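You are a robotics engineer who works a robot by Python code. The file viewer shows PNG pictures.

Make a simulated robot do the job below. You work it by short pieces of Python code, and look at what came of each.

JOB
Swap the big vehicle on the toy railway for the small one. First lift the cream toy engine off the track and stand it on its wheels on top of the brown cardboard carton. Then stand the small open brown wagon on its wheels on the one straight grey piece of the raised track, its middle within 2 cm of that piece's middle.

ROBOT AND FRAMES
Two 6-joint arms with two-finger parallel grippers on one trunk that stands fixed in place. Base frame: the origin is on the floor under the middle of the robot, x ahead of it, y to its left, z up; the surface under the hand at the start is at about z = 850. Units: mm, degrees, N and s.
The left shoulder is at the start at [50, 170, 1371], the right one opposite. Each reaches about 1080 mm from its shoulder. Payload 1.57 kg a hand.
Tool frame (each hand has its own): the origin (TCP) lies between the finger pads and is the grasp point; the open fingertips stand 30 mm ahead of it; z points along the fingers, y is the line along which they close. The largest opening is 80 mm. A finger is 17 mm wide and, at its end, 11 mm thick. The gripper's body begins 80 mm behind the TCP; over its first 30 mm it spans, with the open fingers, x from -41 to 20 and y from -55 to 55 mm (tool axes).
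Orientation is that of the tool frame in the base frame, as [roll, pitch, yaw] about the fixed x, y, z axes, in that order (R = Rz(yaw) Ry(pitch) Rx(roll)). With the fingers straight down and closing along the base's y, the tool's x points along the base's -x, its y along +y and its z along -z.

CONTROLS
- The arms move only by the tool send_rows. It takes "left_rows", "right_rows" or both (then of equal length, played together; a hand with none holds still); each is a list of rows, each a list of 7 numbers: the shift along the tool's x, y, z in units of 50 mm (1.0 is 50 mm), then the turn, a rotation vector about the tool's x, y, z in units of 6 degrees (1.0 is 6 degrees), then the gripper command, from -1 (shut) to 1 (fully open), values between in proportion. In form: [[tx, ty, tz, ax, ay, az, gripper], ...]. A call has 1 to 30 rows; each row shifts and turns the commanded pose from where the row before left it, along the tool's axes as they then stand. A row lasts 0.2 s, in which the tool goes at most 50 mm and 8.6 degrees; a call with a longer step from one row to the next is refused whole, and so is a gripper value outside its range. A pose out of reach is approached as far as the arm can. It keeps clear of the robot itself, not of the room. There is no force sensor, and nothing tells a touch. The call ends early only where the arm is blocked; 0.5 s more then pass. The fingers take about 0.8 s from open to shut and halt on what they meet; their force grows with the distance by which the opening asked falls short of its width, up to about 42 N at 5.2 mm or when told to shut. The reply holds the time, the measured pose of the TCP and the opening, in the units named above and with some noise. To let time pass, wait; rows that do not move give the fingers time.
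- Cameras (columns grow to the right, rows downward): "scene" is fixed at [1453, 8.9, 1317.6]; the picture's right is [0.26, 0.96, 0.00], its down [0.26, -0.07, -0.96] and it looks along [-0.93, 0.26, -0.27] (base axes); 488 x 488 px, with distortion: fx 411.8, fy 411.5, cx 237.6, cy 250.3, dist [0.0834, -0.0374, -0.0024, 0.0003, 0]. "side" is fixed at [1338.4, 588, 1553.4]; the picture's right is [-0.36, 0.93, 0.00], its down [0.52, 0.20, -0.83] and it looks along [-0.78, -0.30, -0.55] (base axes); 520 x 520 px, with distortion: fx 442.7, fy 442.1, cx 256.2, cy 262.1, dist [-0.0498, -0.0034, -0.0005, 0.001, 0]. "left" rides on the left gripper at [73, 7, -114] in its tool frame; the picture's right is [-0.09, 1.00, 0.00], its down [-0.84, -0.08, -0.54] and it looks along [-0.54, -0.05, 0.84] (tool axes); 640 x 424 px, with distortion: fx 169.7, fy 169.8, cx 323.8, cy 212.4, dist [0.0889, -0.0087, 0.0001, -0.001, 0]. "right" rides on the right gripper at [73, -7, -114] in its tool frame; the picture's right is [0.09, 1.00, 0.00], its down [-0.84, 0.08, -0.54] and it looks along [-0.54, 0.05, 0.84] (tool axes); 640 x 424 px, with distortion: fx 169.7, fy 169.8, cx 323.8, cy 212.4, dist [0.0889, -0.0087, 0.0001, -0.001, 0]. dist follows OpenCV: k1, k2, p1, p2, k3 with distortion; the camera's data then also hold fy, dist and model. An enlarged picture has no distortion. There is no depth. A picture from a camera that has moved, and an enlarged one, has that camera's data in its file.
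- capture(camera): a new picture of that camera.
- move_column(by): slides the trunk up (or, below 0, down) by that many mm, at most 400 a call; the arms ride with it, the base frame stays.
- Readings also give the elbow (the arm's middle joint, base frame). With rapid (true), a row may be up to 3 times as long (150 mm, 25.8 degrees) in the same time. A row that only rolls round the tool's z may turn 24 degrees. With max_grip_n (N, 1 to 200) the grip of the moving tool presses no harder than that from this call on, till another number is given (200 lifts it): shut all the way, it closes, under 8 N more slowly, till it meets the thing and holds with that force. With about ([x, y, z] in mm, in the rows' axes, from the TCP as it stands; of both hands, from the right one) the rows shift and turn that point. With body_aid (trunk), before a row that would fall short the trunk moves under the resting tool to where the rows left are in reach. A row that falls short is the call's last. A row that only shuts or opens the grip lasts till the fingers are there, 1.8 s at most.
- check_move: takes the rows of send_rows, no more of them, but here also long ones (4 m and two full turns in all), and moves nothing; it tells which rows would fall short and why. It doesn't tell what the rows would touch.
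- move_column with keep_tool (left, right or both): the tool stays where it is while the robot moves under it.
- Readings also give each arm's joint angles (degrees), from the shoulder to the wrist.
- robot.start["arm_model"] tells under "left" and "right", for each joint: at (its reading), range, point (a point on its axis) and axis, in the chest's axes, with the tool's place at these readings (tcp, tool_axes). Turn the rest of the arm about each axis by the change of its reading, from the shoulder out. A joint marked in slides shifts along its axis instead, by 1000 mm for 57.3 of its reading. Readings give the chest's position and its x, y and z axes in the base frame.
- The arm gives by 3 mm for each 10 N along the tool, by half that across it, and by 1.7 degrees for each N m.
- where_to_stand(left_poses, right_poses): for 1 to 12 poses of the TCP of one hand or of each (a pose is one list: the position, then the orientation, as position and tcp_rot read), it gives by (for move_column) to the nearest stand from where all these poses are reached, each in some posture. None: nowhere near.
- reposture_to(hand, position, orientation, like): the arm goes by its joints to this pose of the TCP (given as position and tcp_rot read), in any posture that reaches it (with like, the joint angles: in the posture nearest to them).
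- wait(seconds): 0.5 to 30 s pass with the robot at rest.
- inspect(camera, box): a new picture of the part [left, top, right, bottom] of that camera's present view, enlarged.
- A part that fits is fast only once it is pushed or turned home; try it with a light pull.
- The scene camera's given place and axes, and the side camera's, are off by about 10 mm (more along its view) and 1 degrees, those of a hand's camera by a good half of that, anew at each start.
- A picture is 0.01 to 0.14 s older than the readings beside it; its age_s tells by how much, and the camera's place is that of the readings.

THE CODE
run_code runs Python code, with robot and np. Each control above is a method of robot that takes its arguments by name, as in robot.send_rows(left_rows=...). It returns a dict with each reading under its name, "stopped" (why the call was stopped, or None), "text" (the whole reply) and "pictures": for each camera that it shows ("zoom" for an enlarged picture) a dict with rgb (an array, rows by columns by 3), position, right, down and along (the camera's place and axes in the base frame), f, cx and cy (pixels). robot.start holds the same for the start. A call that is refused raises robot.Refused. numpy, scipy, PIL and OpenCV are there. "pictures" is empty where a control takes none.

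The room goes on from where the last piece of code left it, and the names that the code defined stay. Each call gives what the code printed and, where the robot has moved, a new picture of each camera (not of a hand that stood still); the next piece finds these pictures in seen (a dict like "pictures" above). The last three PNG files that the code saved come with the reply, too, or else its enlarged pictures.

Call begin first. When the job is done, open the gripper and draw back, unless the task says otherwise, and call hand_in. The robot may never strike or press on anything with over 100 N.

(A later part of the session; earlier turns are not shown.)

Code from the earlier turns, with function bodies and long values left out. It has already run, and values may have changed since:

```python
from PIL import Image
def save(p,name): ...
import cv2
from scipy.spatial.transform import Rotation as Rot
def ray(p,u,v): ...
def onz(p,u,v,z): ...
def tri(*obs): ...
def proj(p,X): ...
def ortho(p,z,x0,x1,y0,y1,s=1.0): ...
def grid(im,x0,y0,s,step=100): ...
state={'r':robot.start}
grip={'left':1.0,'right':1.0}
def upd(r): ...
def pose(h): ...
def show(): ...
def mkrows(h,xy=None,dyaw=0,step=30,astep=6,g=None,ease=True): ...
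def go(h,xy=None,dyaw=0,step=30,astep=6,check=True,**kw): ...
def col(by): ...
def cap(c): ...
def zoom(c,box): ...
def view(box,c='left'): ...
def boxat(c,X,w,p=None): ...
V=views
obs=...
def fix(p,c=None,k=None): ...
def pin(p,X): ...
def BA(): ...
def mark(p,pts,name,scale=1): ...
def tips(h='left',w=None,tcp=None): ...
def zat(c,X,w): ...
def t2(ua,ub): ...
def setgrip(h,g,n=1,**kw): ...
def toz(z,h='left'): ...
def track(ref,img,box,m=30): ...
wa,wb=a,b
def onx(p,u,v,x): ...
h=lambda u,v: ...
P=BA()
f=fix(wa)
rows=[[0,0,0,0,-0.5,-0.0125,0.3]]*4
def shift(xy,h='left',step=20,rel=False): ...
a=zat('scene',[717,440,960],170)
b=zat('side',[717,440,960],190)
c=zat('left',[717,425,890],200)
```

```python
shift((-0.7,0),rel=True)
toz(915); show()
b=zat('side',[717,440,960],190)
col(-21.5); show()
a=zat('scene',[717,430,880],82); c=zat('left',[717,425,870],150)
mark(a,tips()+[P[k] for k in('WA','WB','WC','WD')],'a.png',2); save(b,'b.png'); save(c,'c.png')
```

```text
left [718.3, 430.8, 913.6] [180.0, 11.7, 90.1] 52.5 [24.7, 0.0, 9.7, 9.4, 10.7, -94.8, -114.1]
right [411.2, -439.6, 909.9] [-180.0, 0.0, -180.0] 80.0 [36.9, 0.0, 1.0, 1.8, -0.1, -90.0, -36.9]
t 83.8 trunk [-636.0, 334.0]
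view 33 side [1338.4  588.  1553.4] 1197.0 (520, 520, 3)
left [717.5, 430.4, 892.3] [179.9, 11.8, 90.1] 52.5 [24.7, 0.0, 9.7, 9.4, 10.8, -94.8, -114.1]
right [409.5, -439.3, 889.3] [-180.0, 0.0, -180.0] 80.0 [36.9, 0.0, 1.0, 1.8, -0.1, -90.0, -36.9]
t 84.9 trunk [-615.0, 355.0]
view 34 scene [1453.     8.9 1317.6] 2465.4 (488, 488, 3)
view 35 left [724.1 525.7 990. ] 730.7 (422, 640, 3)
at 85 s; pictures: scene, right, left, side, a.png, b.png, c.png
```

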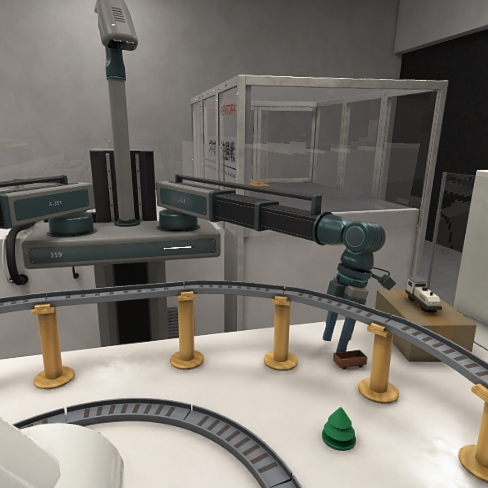

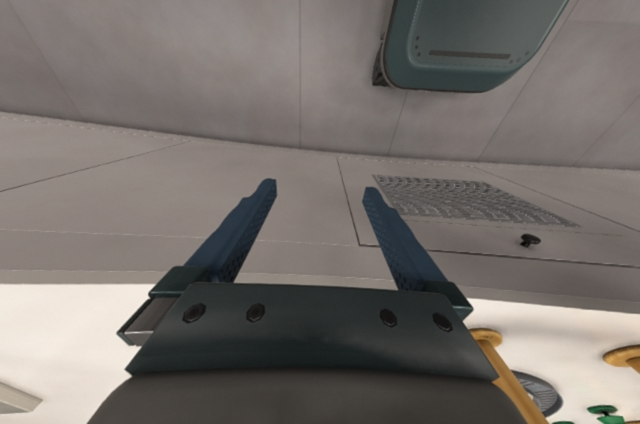

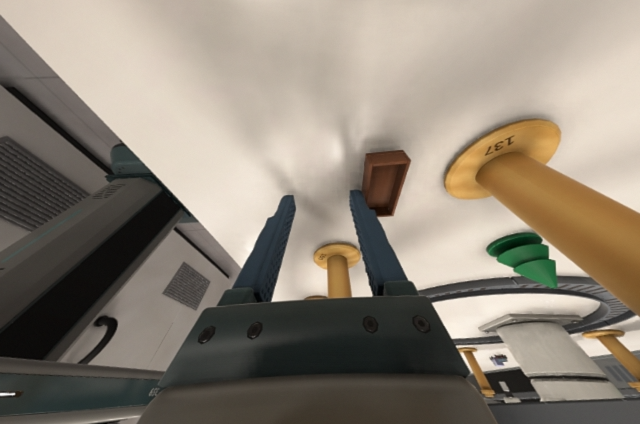

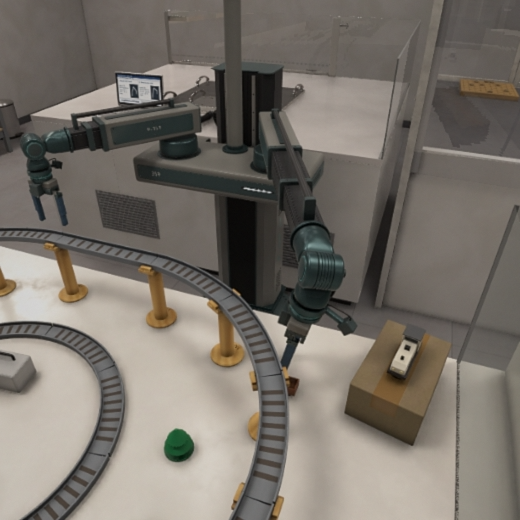

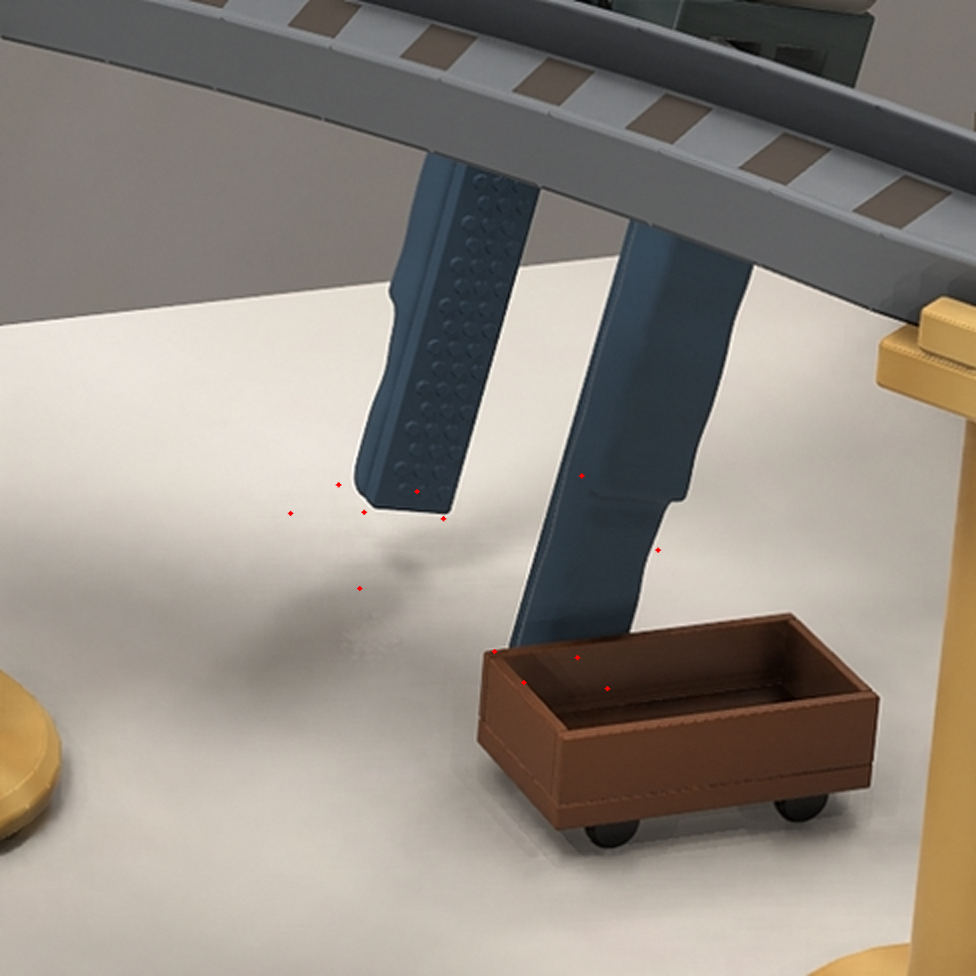

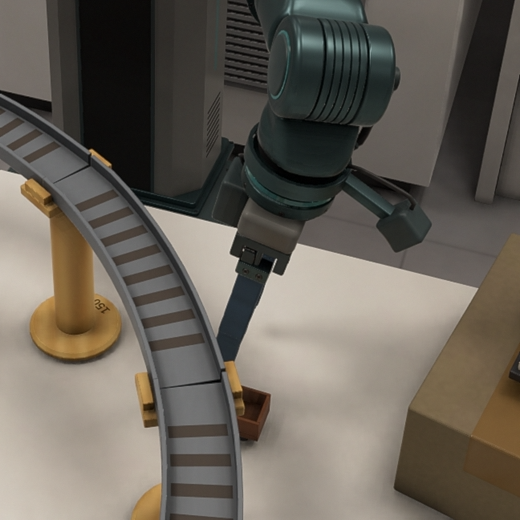

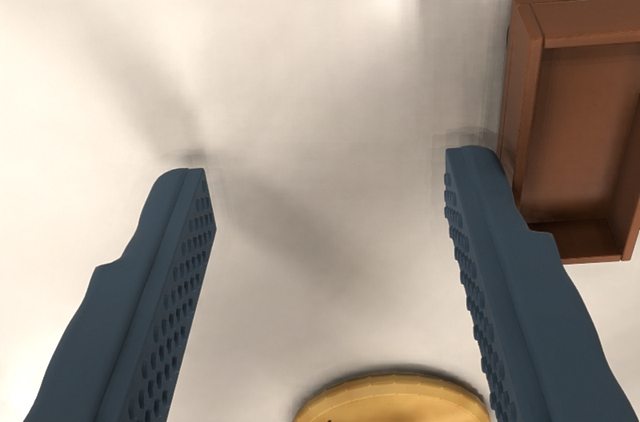

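```python
a0=a
upd(robot.wait(seconds=1))
a1=zat('scene',[717,430,880],82); print('moved?',track(a0,a1,(300,360,440,430)))
shift((-5,0),rel=True)
toz(935); show()
a=zat('scene',[772,435,865],82); b=zat('side',[772,435,865],87); c=zat('left',[772,430,880],200)
for z,n in((a,'a'),(b,'b'),(c,'c')): Image.fromarray(cv2.resize(z['rgb'],None,fx=2,fy=2,interpolation=cv2.INTER_CUBIC)).save(n+'.png')
```

```text
view 36 scene [1453.     8.9 1317.6] 2465.4 (488, 488, 3)
moved? [0.01 0.03 1.  ]
left [711.4, 431.7, 936.4] [179.9, 11.8, 90.1] 52.5 [24.9, 0.0, 9.6, 9.2, 10.7, -94.9, -114.3]
right [410.7, -439.3, 932.8] [-179.9, 0.0, -180.0] 80.0 [36.8, 0.0, 1.0, 1.8, -0.1, -90.0, -36.8]
t 87.5 trunk [-658.0, 312.0]
view 37 scene [1453.     8.9 1317.6] 2470.4 (488, 488, 3)
view 38 side [1338.4  588.  1553.4] 2604.4 (520, 520, 3)
view 39 left [ 719.3  526.4 1033.4] 559.4 (422, 640, 3)
at 87 s; pictures: scene, right, left, side, a.png, b.png, c.png
```

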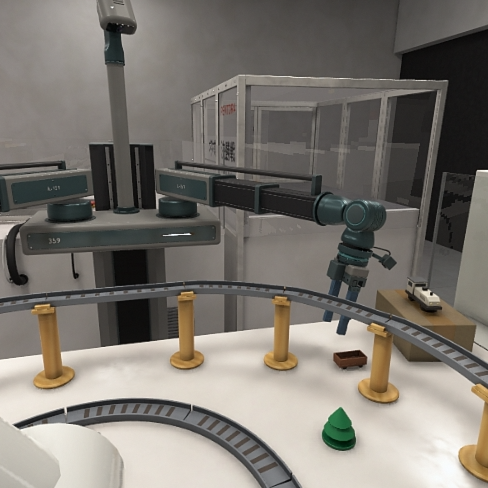

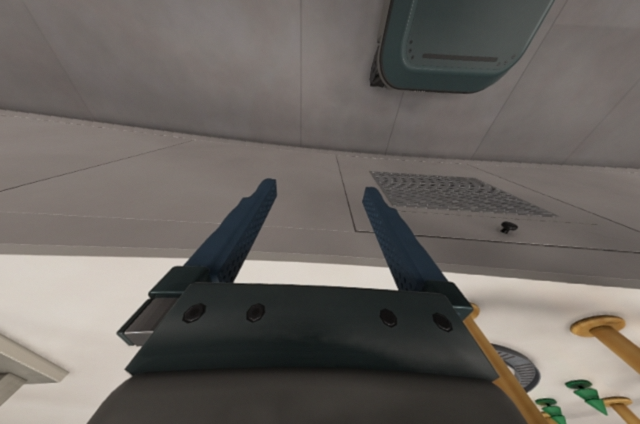

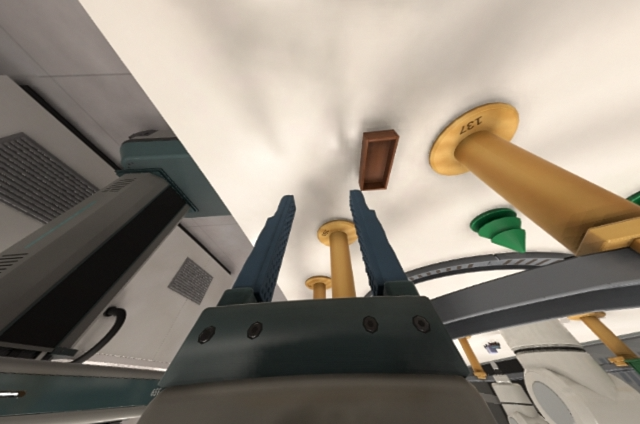

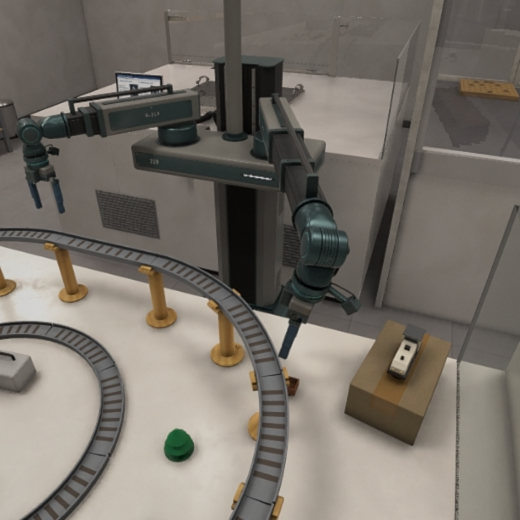

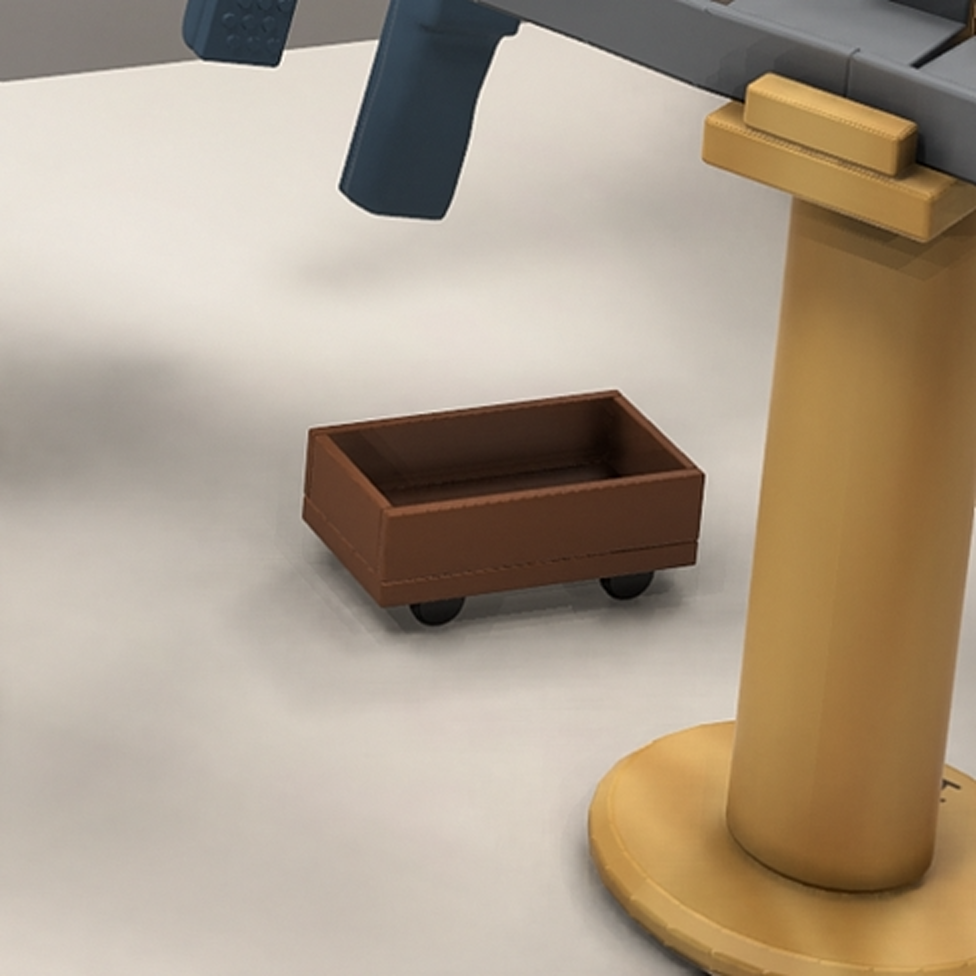

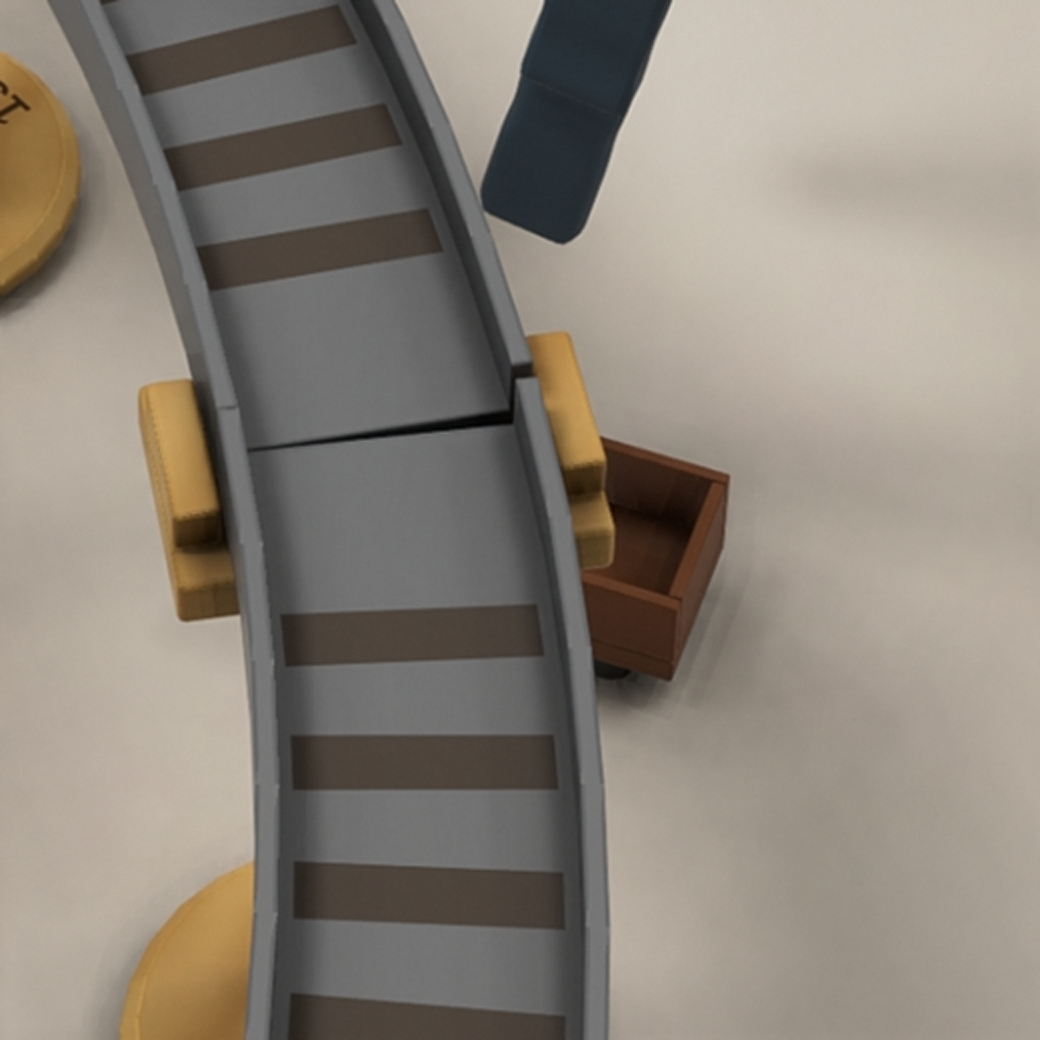

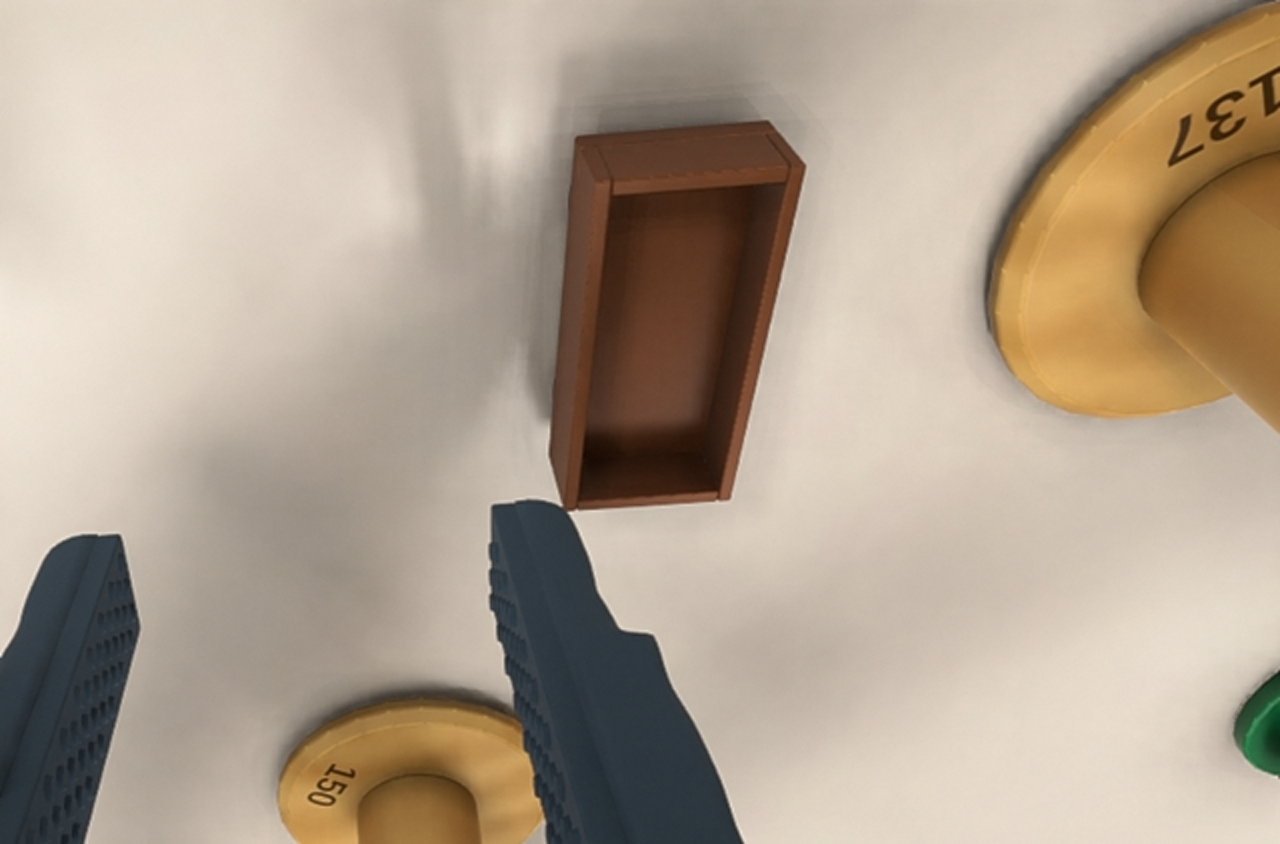

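```python
obs['NA']=[(a,*h(386,511)),(c,*h(731,500))]
obs['NB']=[(a,*h(704,473)),(b,*h(682,601)),(c,*h(805,165))]
obs['NC']=[(a,*h(616,390)),(b,*h(729,477)),(c,*h(595,182))]
obs['ND']=[(a,*h(309,430)),(c,*h(565,511))]
obs['J3o']=[(b,*h(531,364)),(wb,*h(485,602)),(V[2],561,176)]
obs['J2o']=[(V[0],108,245),(V[3],336,110)]
P=BA()
N=np.array([P[k] for k in('NA','NB','NC','ND')]); print(N.mean(0), np.degrees(np.arctan2(*((N[1]+N[2]-N[0]-N[3])[[1,0]]))))
# outer wall's top edge
for p,pts in ((V[0],[(108,245),(160,258),(230,293),(300,340),(370,402)]),(V[3],[(336,110),(310,166),(270,230),(225,285)])):
    for u,v in pts:
        z=1008
        for _ in range(3):
            X=onz(fix(p),u,v,z); z=np.interp(X[0],[P['J2o'][0],P['J3o'][0]],[P['J2o'][2],P['J3o'][2]])
        print(X.round(1))
print('pier cap',[onz(fix(V[2]),u,v,995).round() for u,v in [(528,172),(577,141),(585,155),(534,185)]])
```

```text
A [ 696.1   -3.3 1060.2] [0.8, 0.6, 1.0, 0.7, 1.2, 0.5, 0.2, 0.3, 0.7]
B [ 696.5   30.  1060. ] [0.3, 0.7, 0.7, 0.7, 1.1, 1.2, 0.2, 1.7, 0.4]
C [ 663.3   29.7 1060.1] [0.8, 0.2, 0.2, 0.7, 1.2, 0.4, 0.0, 0.3, 0.8]
D [ 663.2   -3.6 1060.4] [1.2, 0.2, 0.5, 1.0, 0.6, 0.3, 0.4, 1.0, 0.3]
chim [ 679.8  -52.9 1054.2] [0.5, 0.8, 0.4, 0.8, 0.7, 0.3, 0.4, 0.1]
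dome [ 679.7  -23.7 1053.8] [1.5, 1.2, 0.8, 0.3, 1.0, 0.9, 0.5, 0.3, 0.0]
WA [731.5 395.2 871.3] [0.9, 0.6, 0.9, 1.1, 0.6, 0.5]
WB [731.2 454.7 871.2] [0.8, 1.0, 1.4, 0.6, 0.2, 0.6, 1.5]
WC [702.4 454.7 871.3] [0.5, 0.6, 0.7, 2.8, 0.1, 0.2, 0.1, 0.5]
WD [702.1 395.4 870.8] [0.4, 0.2, 0.4, 3.2, 0.8, 0.3]
J1 [ 678.   110.8 1009.4] [1.1, 0.8, 3.1]
J0 [ 676.9 -143.4 1012.3] [1.0, 1.0]
Kd [594.4 604.6 931. ] [0.5, 0.9, 0.7, 0.3]
Kc [621.5 729.7 931.6] [0.6, 1.9, 0.5, 0.7]
Ka [787.7 563.6 931.5] [0.3, 0.9, 1.0]
Kb [814.6 688.7 932.7] [0.4, 0.4, 2.1]
Ka0 [788.8 563.1 849.8] [0.2, 0.7, 1.2, 1.9, 0.2]
WB0 [732.1 454.6 854.5] [0.3, 0.3]
NA [787.  406.4 872.3] [0.5, 0.5]
NB [787.2 466.  872.6] [0.8, 0.8, 0.2]
NC [758.4 465.9 871.7] [0.1, 0.1, 0.1]
ND [758.  406.5 871.5] [0.2, 0.2]
J3o [855.3 459.2 996.4] [0.5, 0.3, 2.0]
J2o [ 710.9  310.6 1005.5] [0.8, 1.0]
left [ 2.7  -6.98 -3.91 -0.31 -0.07 -0.3 ]
right [ 3.68  3.5   2.2  -0.06  0.06  0.35]
scene [ 8.48  1.67  1.98 -0.56 -0.8  -0.79]
side [ 8.03  6.66 16.49 -0.72  0.09  0.04]
[772.61671076 436.20753906 872.03363309] 89.7317612553508
[ 710.1  310.5 1005.5]
[ 720.1  336.9 1004.9]
[ 745.   371.6 1003.3]
[ 781.2  409.  1001.1]
[836.3 451.6 997.6]
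[ 711.9  310.8 1005.4]
[ 725.9  334.6 1004.5]
[ 749.2  365.2 1003.1]
[ 777.9  395.  1001.3]
pier cap [array([838., 464., 995.]), array([860., 479., 995.]), array([866., 471., 995.]), array([843., 457., 995.])]
at 87 s; pictures: none, as the robot has not moved
```

```python
edge=np.array([[680,230,1012],[710,310,1006],[722,336,1005],[746,370,1003],[779,403,1001],[808,428,999],[836,451,998],[856,460,997]],float)
T=[]
for i in range(len(edge)-1):
    for s in np.linspace(0,1,12):
        e=edge[i]*(1-s)+edge[i+1]*s
        for dz in (3,0,-5,-10,-15): T.append(e+[0,0,dz])
for cpt in ([838,464],[860,479],[702,302],[712,325]):
    for z in range(975,1005,5): T.append([*cpt,z])
for cx_,cy_ in ((872,440),(735,300)):
    for an in np.linspace(0,6.28,24):
        for z in range(850,990,10): T.append([cx_+17*np.cos(an),cy_+17*np.sin(an),z])
        T.append([cx_+37*np.cos(an),cy_+37*np.sin(an),856])
for s in np.linspace(0,1,40):
    for z in range(850,936,12): T.append([*(P['Kd'][:2]*(1-s)+P['Ka'][:2]*s),z])
T=np.array(T,float)
boxes={'fing':([-9,-55,-80],[9,55,30]),'body':([-41,-55,-110],[20,55,-80]),'flange':([-50,-50,-170],[50,50,-110]),'wrist':([-60,-65,-280],[60,65,-170]),'cam':([40,-25,-150],[115,35,-85])}
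def clear(p,R):
    L=R.inv().apply(T-p); out={}
    for k,(lo,hi) in boxes.items():
        d=np.maximum(np.maximum(np.array(lo)-L,L-np.array(hi)),0); out[k]=round(float(np.linalg.norm(d,axis=1).min()))
    return out
R0=Rot.from_euler('xyz',[180,0,180],degrees=True)
for th in (25,30,35,40):
    R=Rot.from_rotvec([0,-np.radians(th),0])*R0
    tip=np.array([773,436.2,861]); p=tip-R.apply([0,0,30])
    print(th,R.apply([0,0,1]).round(2),p.round(1),clear(p,R),clear(p+[0,0,12],R))
    print('   descent at -60:',min(min(clear(p+[-60,0,z],R).values()) for z in range(0,220,10)),' at -80:',min(min(clear(p+[-80,0,z],R).values()) for z in range(0,220,10)))
```

```text
25 [ 0.42  0.   -0.91] [760.3 436.2 888.2] {'fing': 28, 'body': 0, 'flange': 5, 'wrist': 54, 'cam': 81} {'fing': 20, 'body': 0, 'flange': 14, 'wrist': 65, 'cam': 76}
   descent at -60: 27  at -80: 43
30 [ 0.5   0.   -0.87] [758.  436.2 887. ] {'fing': 36, 'body': 7, 'flange': 11, 'wrist': 57, 'cam': 90} {'fing': 28, 'body': 3, 'flange': 18, 'wrist': 67, 'cam': 85}
   descent at -60: 27  at -80: 43
35 [ 0.57  0.   -0.82] [755.8 436.2 885.6] {'fing': 44, 'body': 15, 'flange': 20, 'wrist': 60, 'cam': 99} {'fing': 36, 'body': 10, 'flange': 23, 'wrist': 69, 'cam': 93}
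   descent at -60: 27  at -80: 44
40 [ 0.64  0.   -0.77] [753.7 436.2 884. ] {'fing': 48, 'body': 23, 'flange': 30, 'wrist': 65, 'cam': 109} {'fing': 45, 'body': 17, 'flange': 30, 'wrist': 73, 'cam': 102}
   descent at -60: 28  at -80: 44
at 87 s; pictures: none, as the robot has not moved
```

```python
p30=(np.array([717.9,432.1,949.1]),Rot.from_euler('xyz',[-180,11.8,90.1],degrees=True))
for (u,v) in [(409,109),(388,131),(372,117),(398,92)]:
    X=onx(fix(V[30]),u,v,735); print('camera corner in tool frame',p30[1].inv().apply(X-p30[0]).round())
toz(1080); show()
shift((540,390)); show()
rows=[[0,0,0,0,0.5,0,0.3]]*4
upd(robot.send_rows(left_rows=rows,about=[0,0,-220])); show()
grip['left']=1.0
p,R=pose('left'); r=go('left',(532,436),dyaw=180-state['r']['left_tcp_rot'][2]); show()
rows=[[0,0,0,0,-40/6/10,0,1]]*10+[[0,0,0,0,0,0,1]]
print(robot.check_move(left_rows=rows,about=[0,0,-220])['text'])
print((pose('left')[1]*Rot.from_rotvec([0,np.radians(-40),0])).apply([0,0,1]))
```

```text
camera corner in tool frame [  95.   17. -135.]
camera corner in tool frame [  83.   17. -117.]
camera corner in tool frame [  66.   17. -125.]
camera corner in tool frame [  81.   17. -146.]
left [712.0, 432.3, 1077.1] [-179.9, 12.1, 90.1] 52.5 [25.0, 0.0, 9.6, 9.3, 11.0, -95.1, -114.4]
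right [411.2, -439.1, 1074.4] [-180.0, 0.0, -180.0] 80.0 [36.8, 0.0, 1.0, 1.8, -0.1, -90.0, -36.8]
t 89.6 trunk [-801.0, 169.0]
left [540.5, 389.7, 1080.3] [-179.9, 12.1, 90.1] 52.5 [28.6, 0.0, 4.6, 4.3, 10.6, -95.7, -117.9]
right [410.5, -439.5, 1075.1] [-180.0, 0.0, -180.0] 80.0 [36.8, 0.0, 1.0, 1.8, -0.1, -90.0, -36.8]
t 93.5 trunk [-801.0, 169.0]
left [538.1, 437.2, 1074.6] [-179.9, -0.1, 90.2] 52.5 [28.7, 0.0, 4.6, 4.3, 0.0, -90.0, -118.5]
right [410.5, -439.5, 1075.1] [-180.0, 0.0, -180.0] 80.0 [36.8, 0.0, 1.0, 1.8, -0.1, -90.0, -36.8]
t 94.7 trunk [-801.0, 169.0]
left [532.7, 435.4, 1075.5] [-179.7, 0.0, -180.0] 80.0 [28.8, 0.0, 4.5, 4.2, 0.1, -90.1, -28.7]
right [410.4, -439.5, 1075.1] [-180.0, 0.0, -180.0] 80.0 [36.8, 0.0, 1.0, 1.8, -0.1, -90.0, -36.8]
t 99.4 trunk [-801.0, 169.0]
every row is in reach
[ 0.64278761 -0.00401098 -0.76603394]
at 99 s; pictures: scene, right, left, side
```

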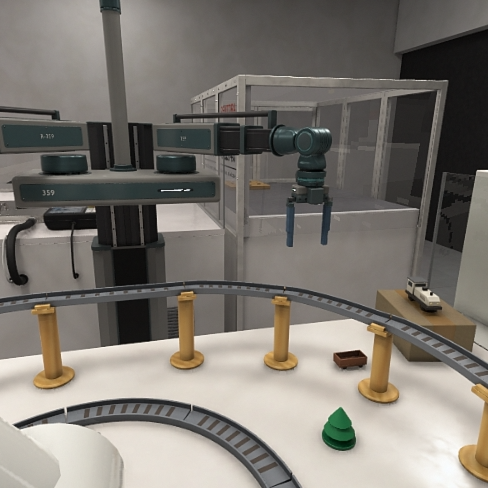

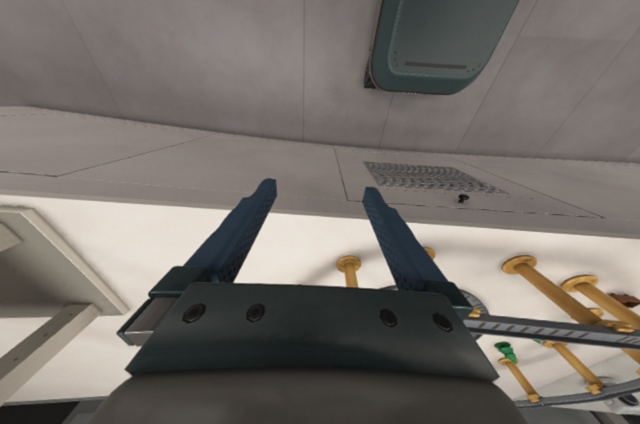

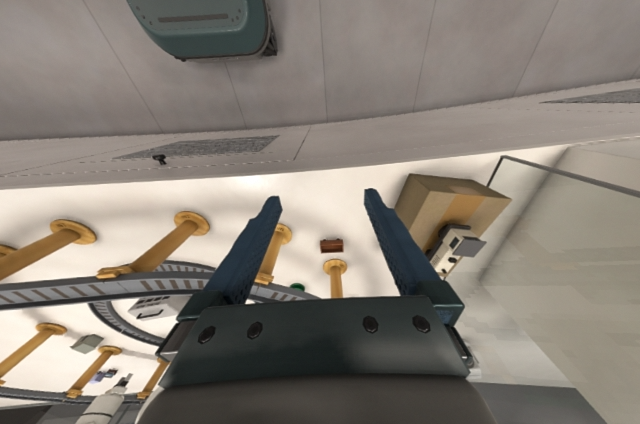

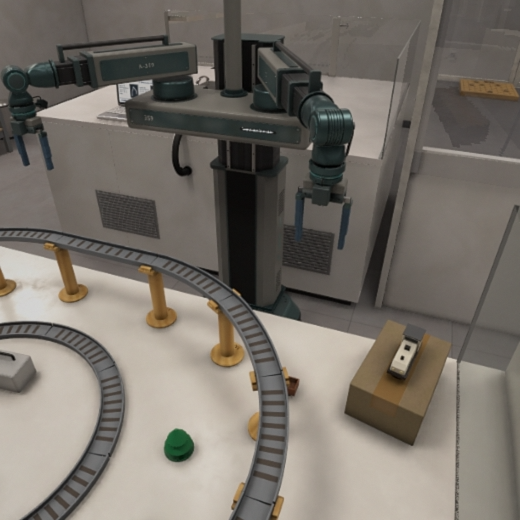

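```python
upd(robot.send_rows(left_rows=rows,about=[0,0,-220])); show()
print(clear(*pose('left')))
toz(1000); toz(930); show(); print(clear(*pose('left')))
a=zat('scene',[717,440,930],170); b=zat('side',[680,440,930],190); c=zat('left',[772,436,865],200)
mark(c,tips()+[P[k] for k in('NA','NB','NC','ND')],'c.png',1.5); save(a,'a.png'); save(b,'b.png')
```

```text
left [677.4, 432.4, 1127.5] [-179.7, 40.1, -179.7] 80.0 [28.6, 0.0, 4.5, 4.2, 22.1, -55.6, -35.4]
right [410.5, -439.5, 1075.1] [-180.0, 0.0, -180.0] 80.0 [36.8, 0.0, 1.0, 1.8, -0.1, -90.0, -36.8]
t 101.9 trunk [-801.0, 169.0]
{'fing': 104, 'body': 205, 'flange': 233, 'wrist': 286, 'cam': 217}
left [676.9, 434.0, 928.7] [179.9, 40.2, -179.9] 80.0 [28.6, 0.0, 4.5, 4.2, 22.0, -55.4, -35.5]
right [411.1, -439.9, 876.9] [-180.0, 0.0, -180.0] 80.0 [36.8, 0.0, 1.0, 1.8, -0.1, -90.0, -36.8]
t 105.2 trunk [-603.0, 367.0]
{'fing': 68, 'body': 78, 'flange': 98, 'wrist': 143, 'cam': 138}
view 40 scene [1453.     8.9 1317.6] 1190.1 (488, 488, 3)
view 41 side [1338.4  588.  1553.4] 1197.0 (520, 520, 3)
view 42 left [547.7 440.6 969.4] 552.2 (422, 640, 3)
at 105 s; pictures: scene, right, left, side, c.png, a.png, b.png
```

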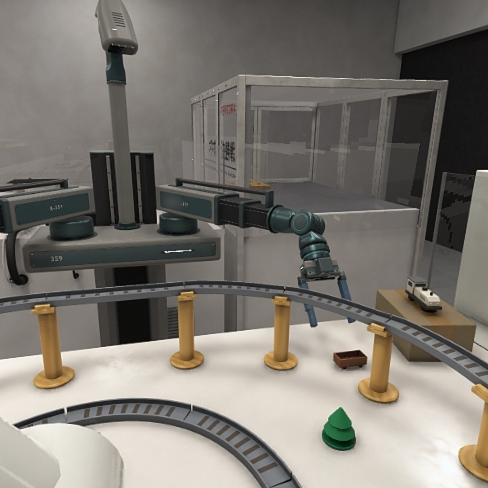

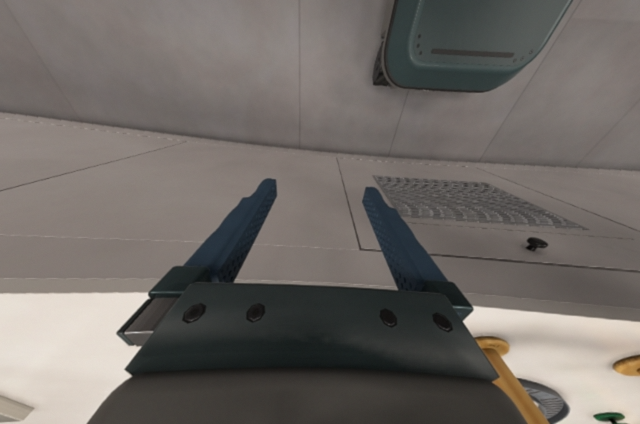

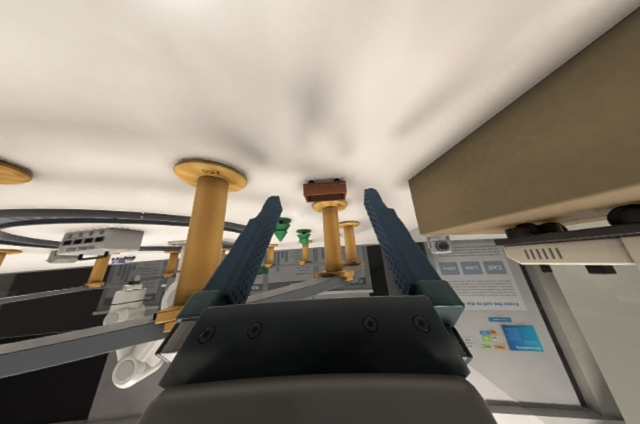

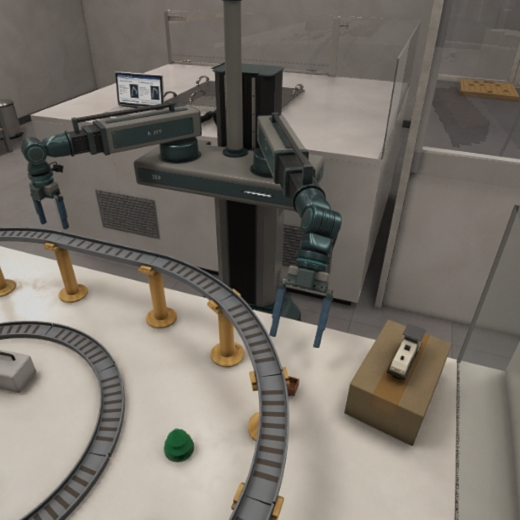

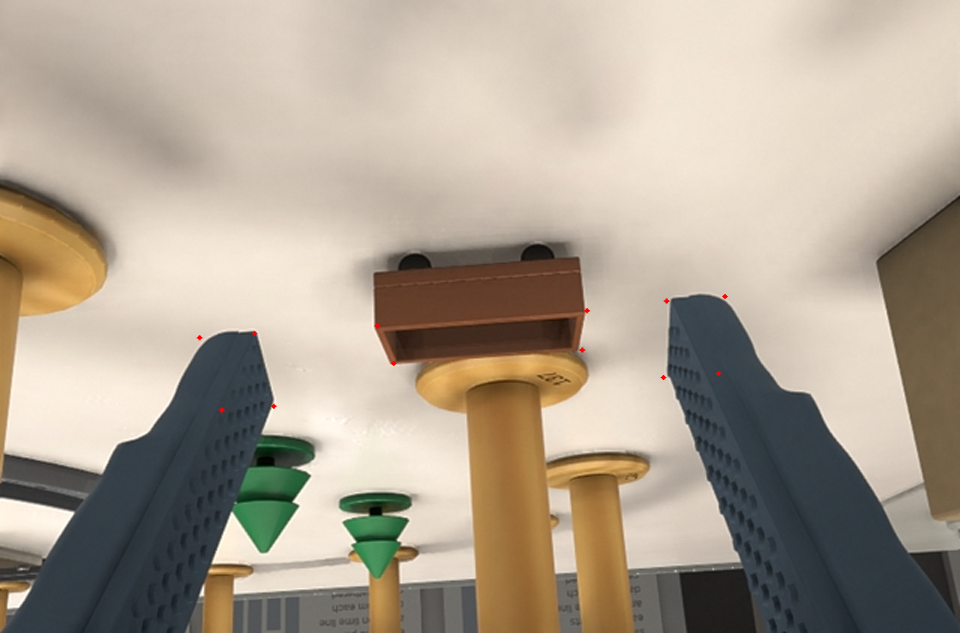

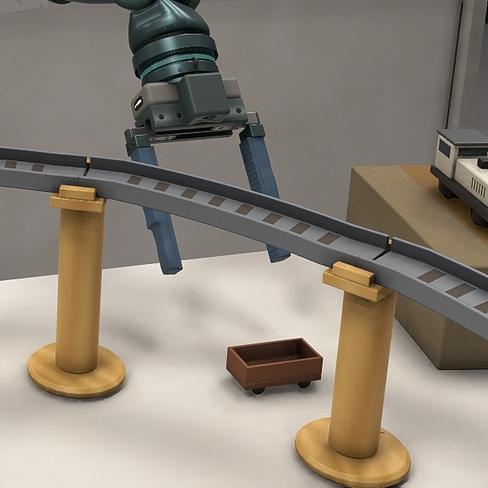

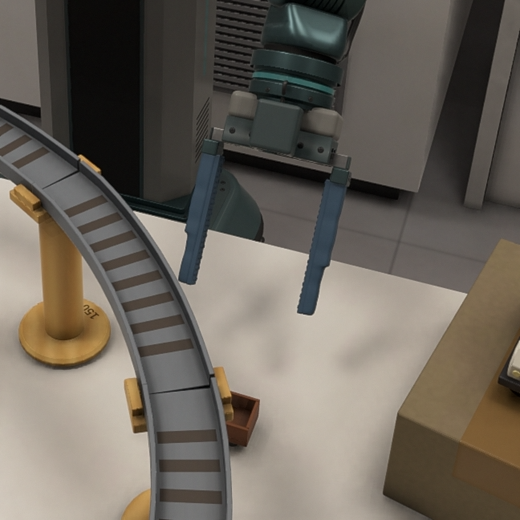

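```python
shift((690,436))
toz(895); show()
col(884.5-pose('left')[0][2]); show()
shift((722,436),step=12); show(); print(clear(*pose('left')))
a=zat('scene',[760,436,870],82); b=zat('side',[720,440,930],190); c=zat('left',[772,436,865],200)
mark(c,tips()+[P[k] for k in('NA','NB','NC','ND')],'c.png',1.5); mark(a,tips()+[P[k] for k in('NA','NB','NC','ND')],'a.png',1.5); save(b,'b.png')
```

```text
left [689.9, 434.8, 895.5] [180.0, 40.1, 180.0] 80.0 [28.0, 0.0, 4.8, 4.5, 21.5, -55.2, -34.7]
right [411.3, -440.2, 843.6] [-180.0, 0.0, -180.0] 80.0 [36.8, 0.0, 1.0, 1.8, -0.1, -90.0, -36.8]
t 107.1 trunk [-571.0, 399.0]
left [690.6, 434.2, 884.8] [180.0, 40.1, 180.0] 80.0 [28.0, 0.0, 4.8, 4.5, 21.6, -55.3, -34.8]
right [410.4, -438.6, 834.8] [-180.0, 0.0, -180.0] 80.0 [36.8, 0.0, 1.0, 1.8, -0.1, -90.0, -36.8]
t 107.7 trunk [-560.0, 410.0]
left [721.5, 435.7, 884.3] [179.9, 40.1, 180.0] 80.0 [26.6, 0.0, 5.6, 5.4, 20.6, -54.8, -33.2]
right [410.9, -438.7, 834.5] [-180.0, 0.0, -180.0] 80.0 [36.8, 0.0, 1.0, 1.8, -0.1, -90.0, -36.8]
t 109.1 trunk [-560.0, 410.0]
{'fing': 44, 'body': 46, 'flange': 56, 'wrist': 85, 'cam': 123}
view 43 scene [1453.     8.9 1317.6] 2470.4 (488, 488, 3)
view 44 side [1338.4  588.  1553.4] 1196.0 (520, 520, 3)
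view 45 left [594.  442.8 926. ] 550.6 (422, 640, 3)
at 109 s; pictures: scene, right, left, side, c.png, a.png, b.png
```

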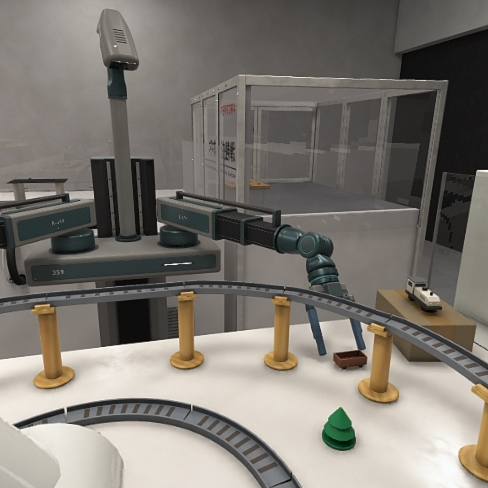

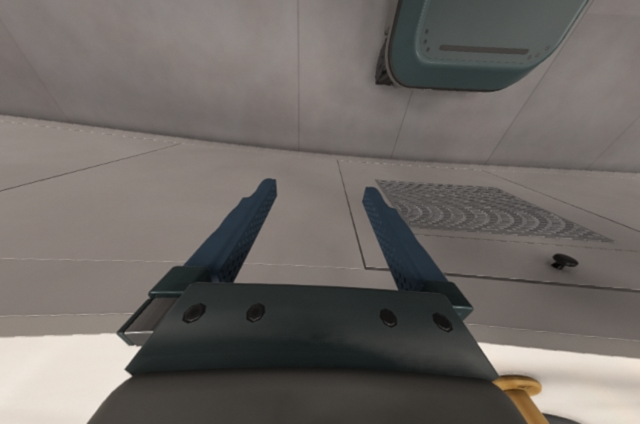

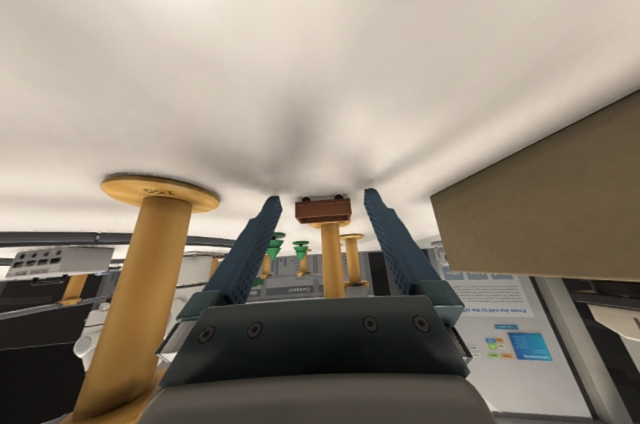

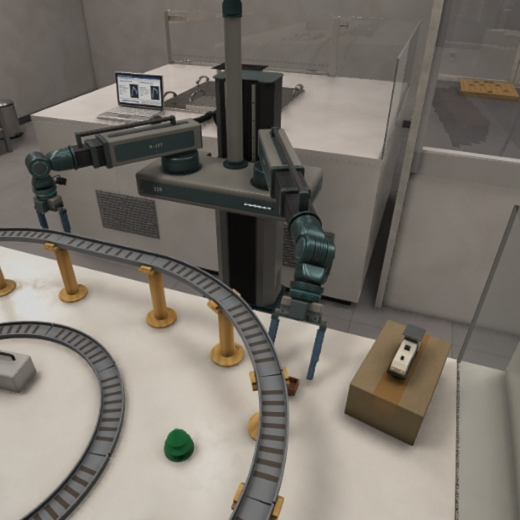

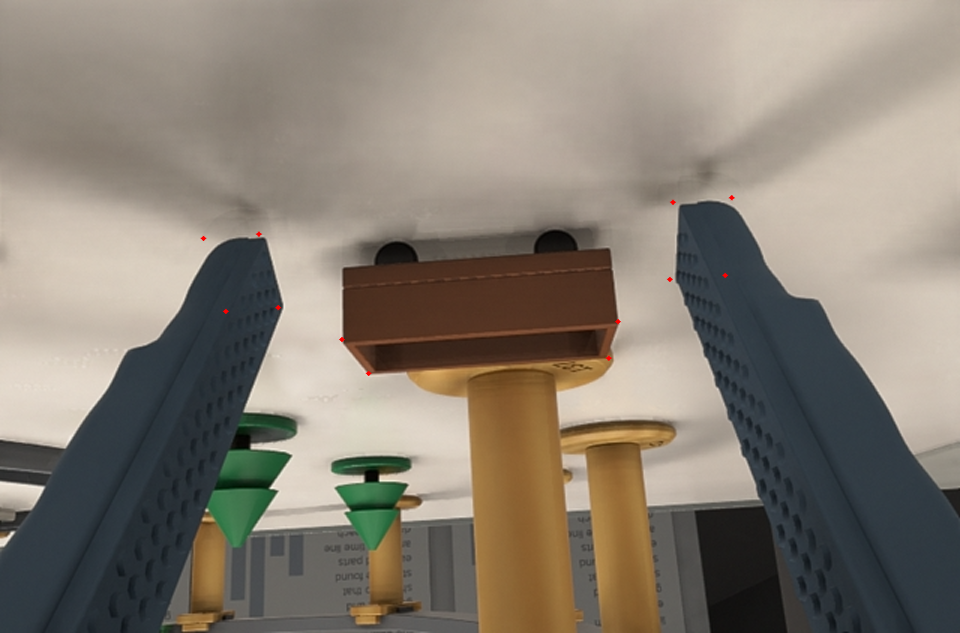

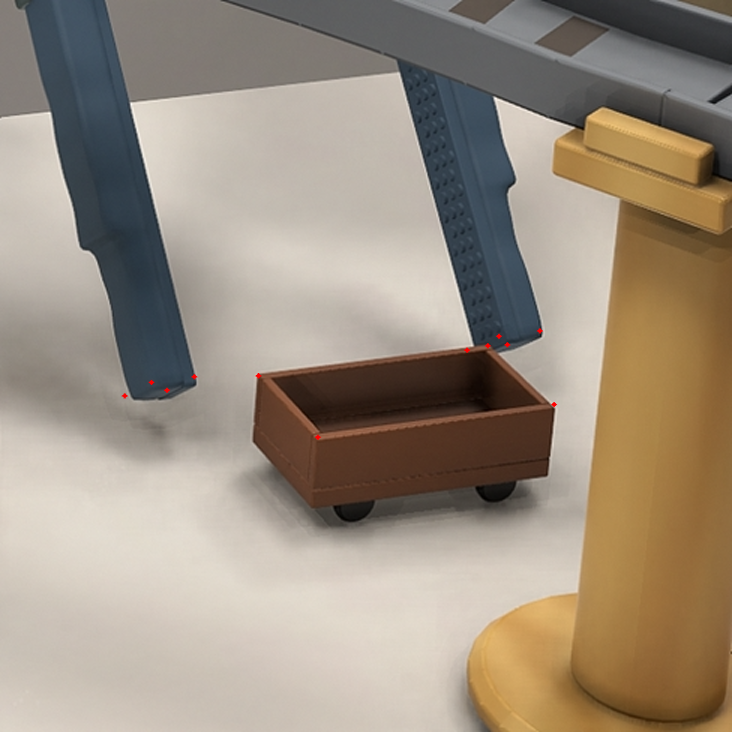

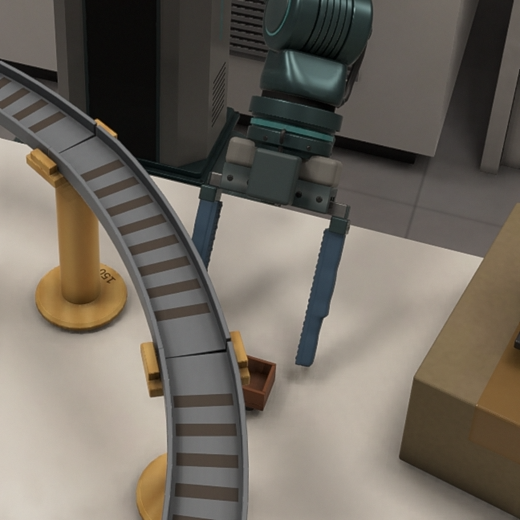

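```python
shift((756,435.7),step=8); show(); print(clear(*pose('left')))
a=zat('scene',[770,436,870],82); b=zat('side',[740,440,930],190); c=zat('left',[772,436,865],200)
mark(c,tips()+[P[k] for k in('NA','NB','NC','ND')],'c.png',1.5); mark(a,tips()+[P[k] for k in('NA','NB','NC','ND')],'a.png',1.5); save(b,'b.png')
```

```text
left [755.0, 438.5, 885.4] [-180.0, 40.2, 180.0] 80.0 [25.4, 0.0, 6.5, 6.2, 19.9, -54.2, -31.8]
right [410.9, -438.7, 834.5] [-180.0, 0.0, -180.0] 80.0 [36.8, 0.0, 1.0, 1.8, -0.1, -90.0, -36.8]
t 111.4 trunk [-560.0, 410.0]
{'fing': 51, 'body': 23, 'flange': 30, 'wrist': 66, 'cam': 108}
view 46 scene [1453.     8.9 1317.6] 2472.8 (488, 488, 3)
view 47 side [1338.4  588.  1553.4] 1194.4 (520, 520, 3)
view 48 left [626.5 443.1 925.6] 546.6 (422, 640, 3)
at 111 s; pictures: scene, left, side, c.png, a.png, b.png
```

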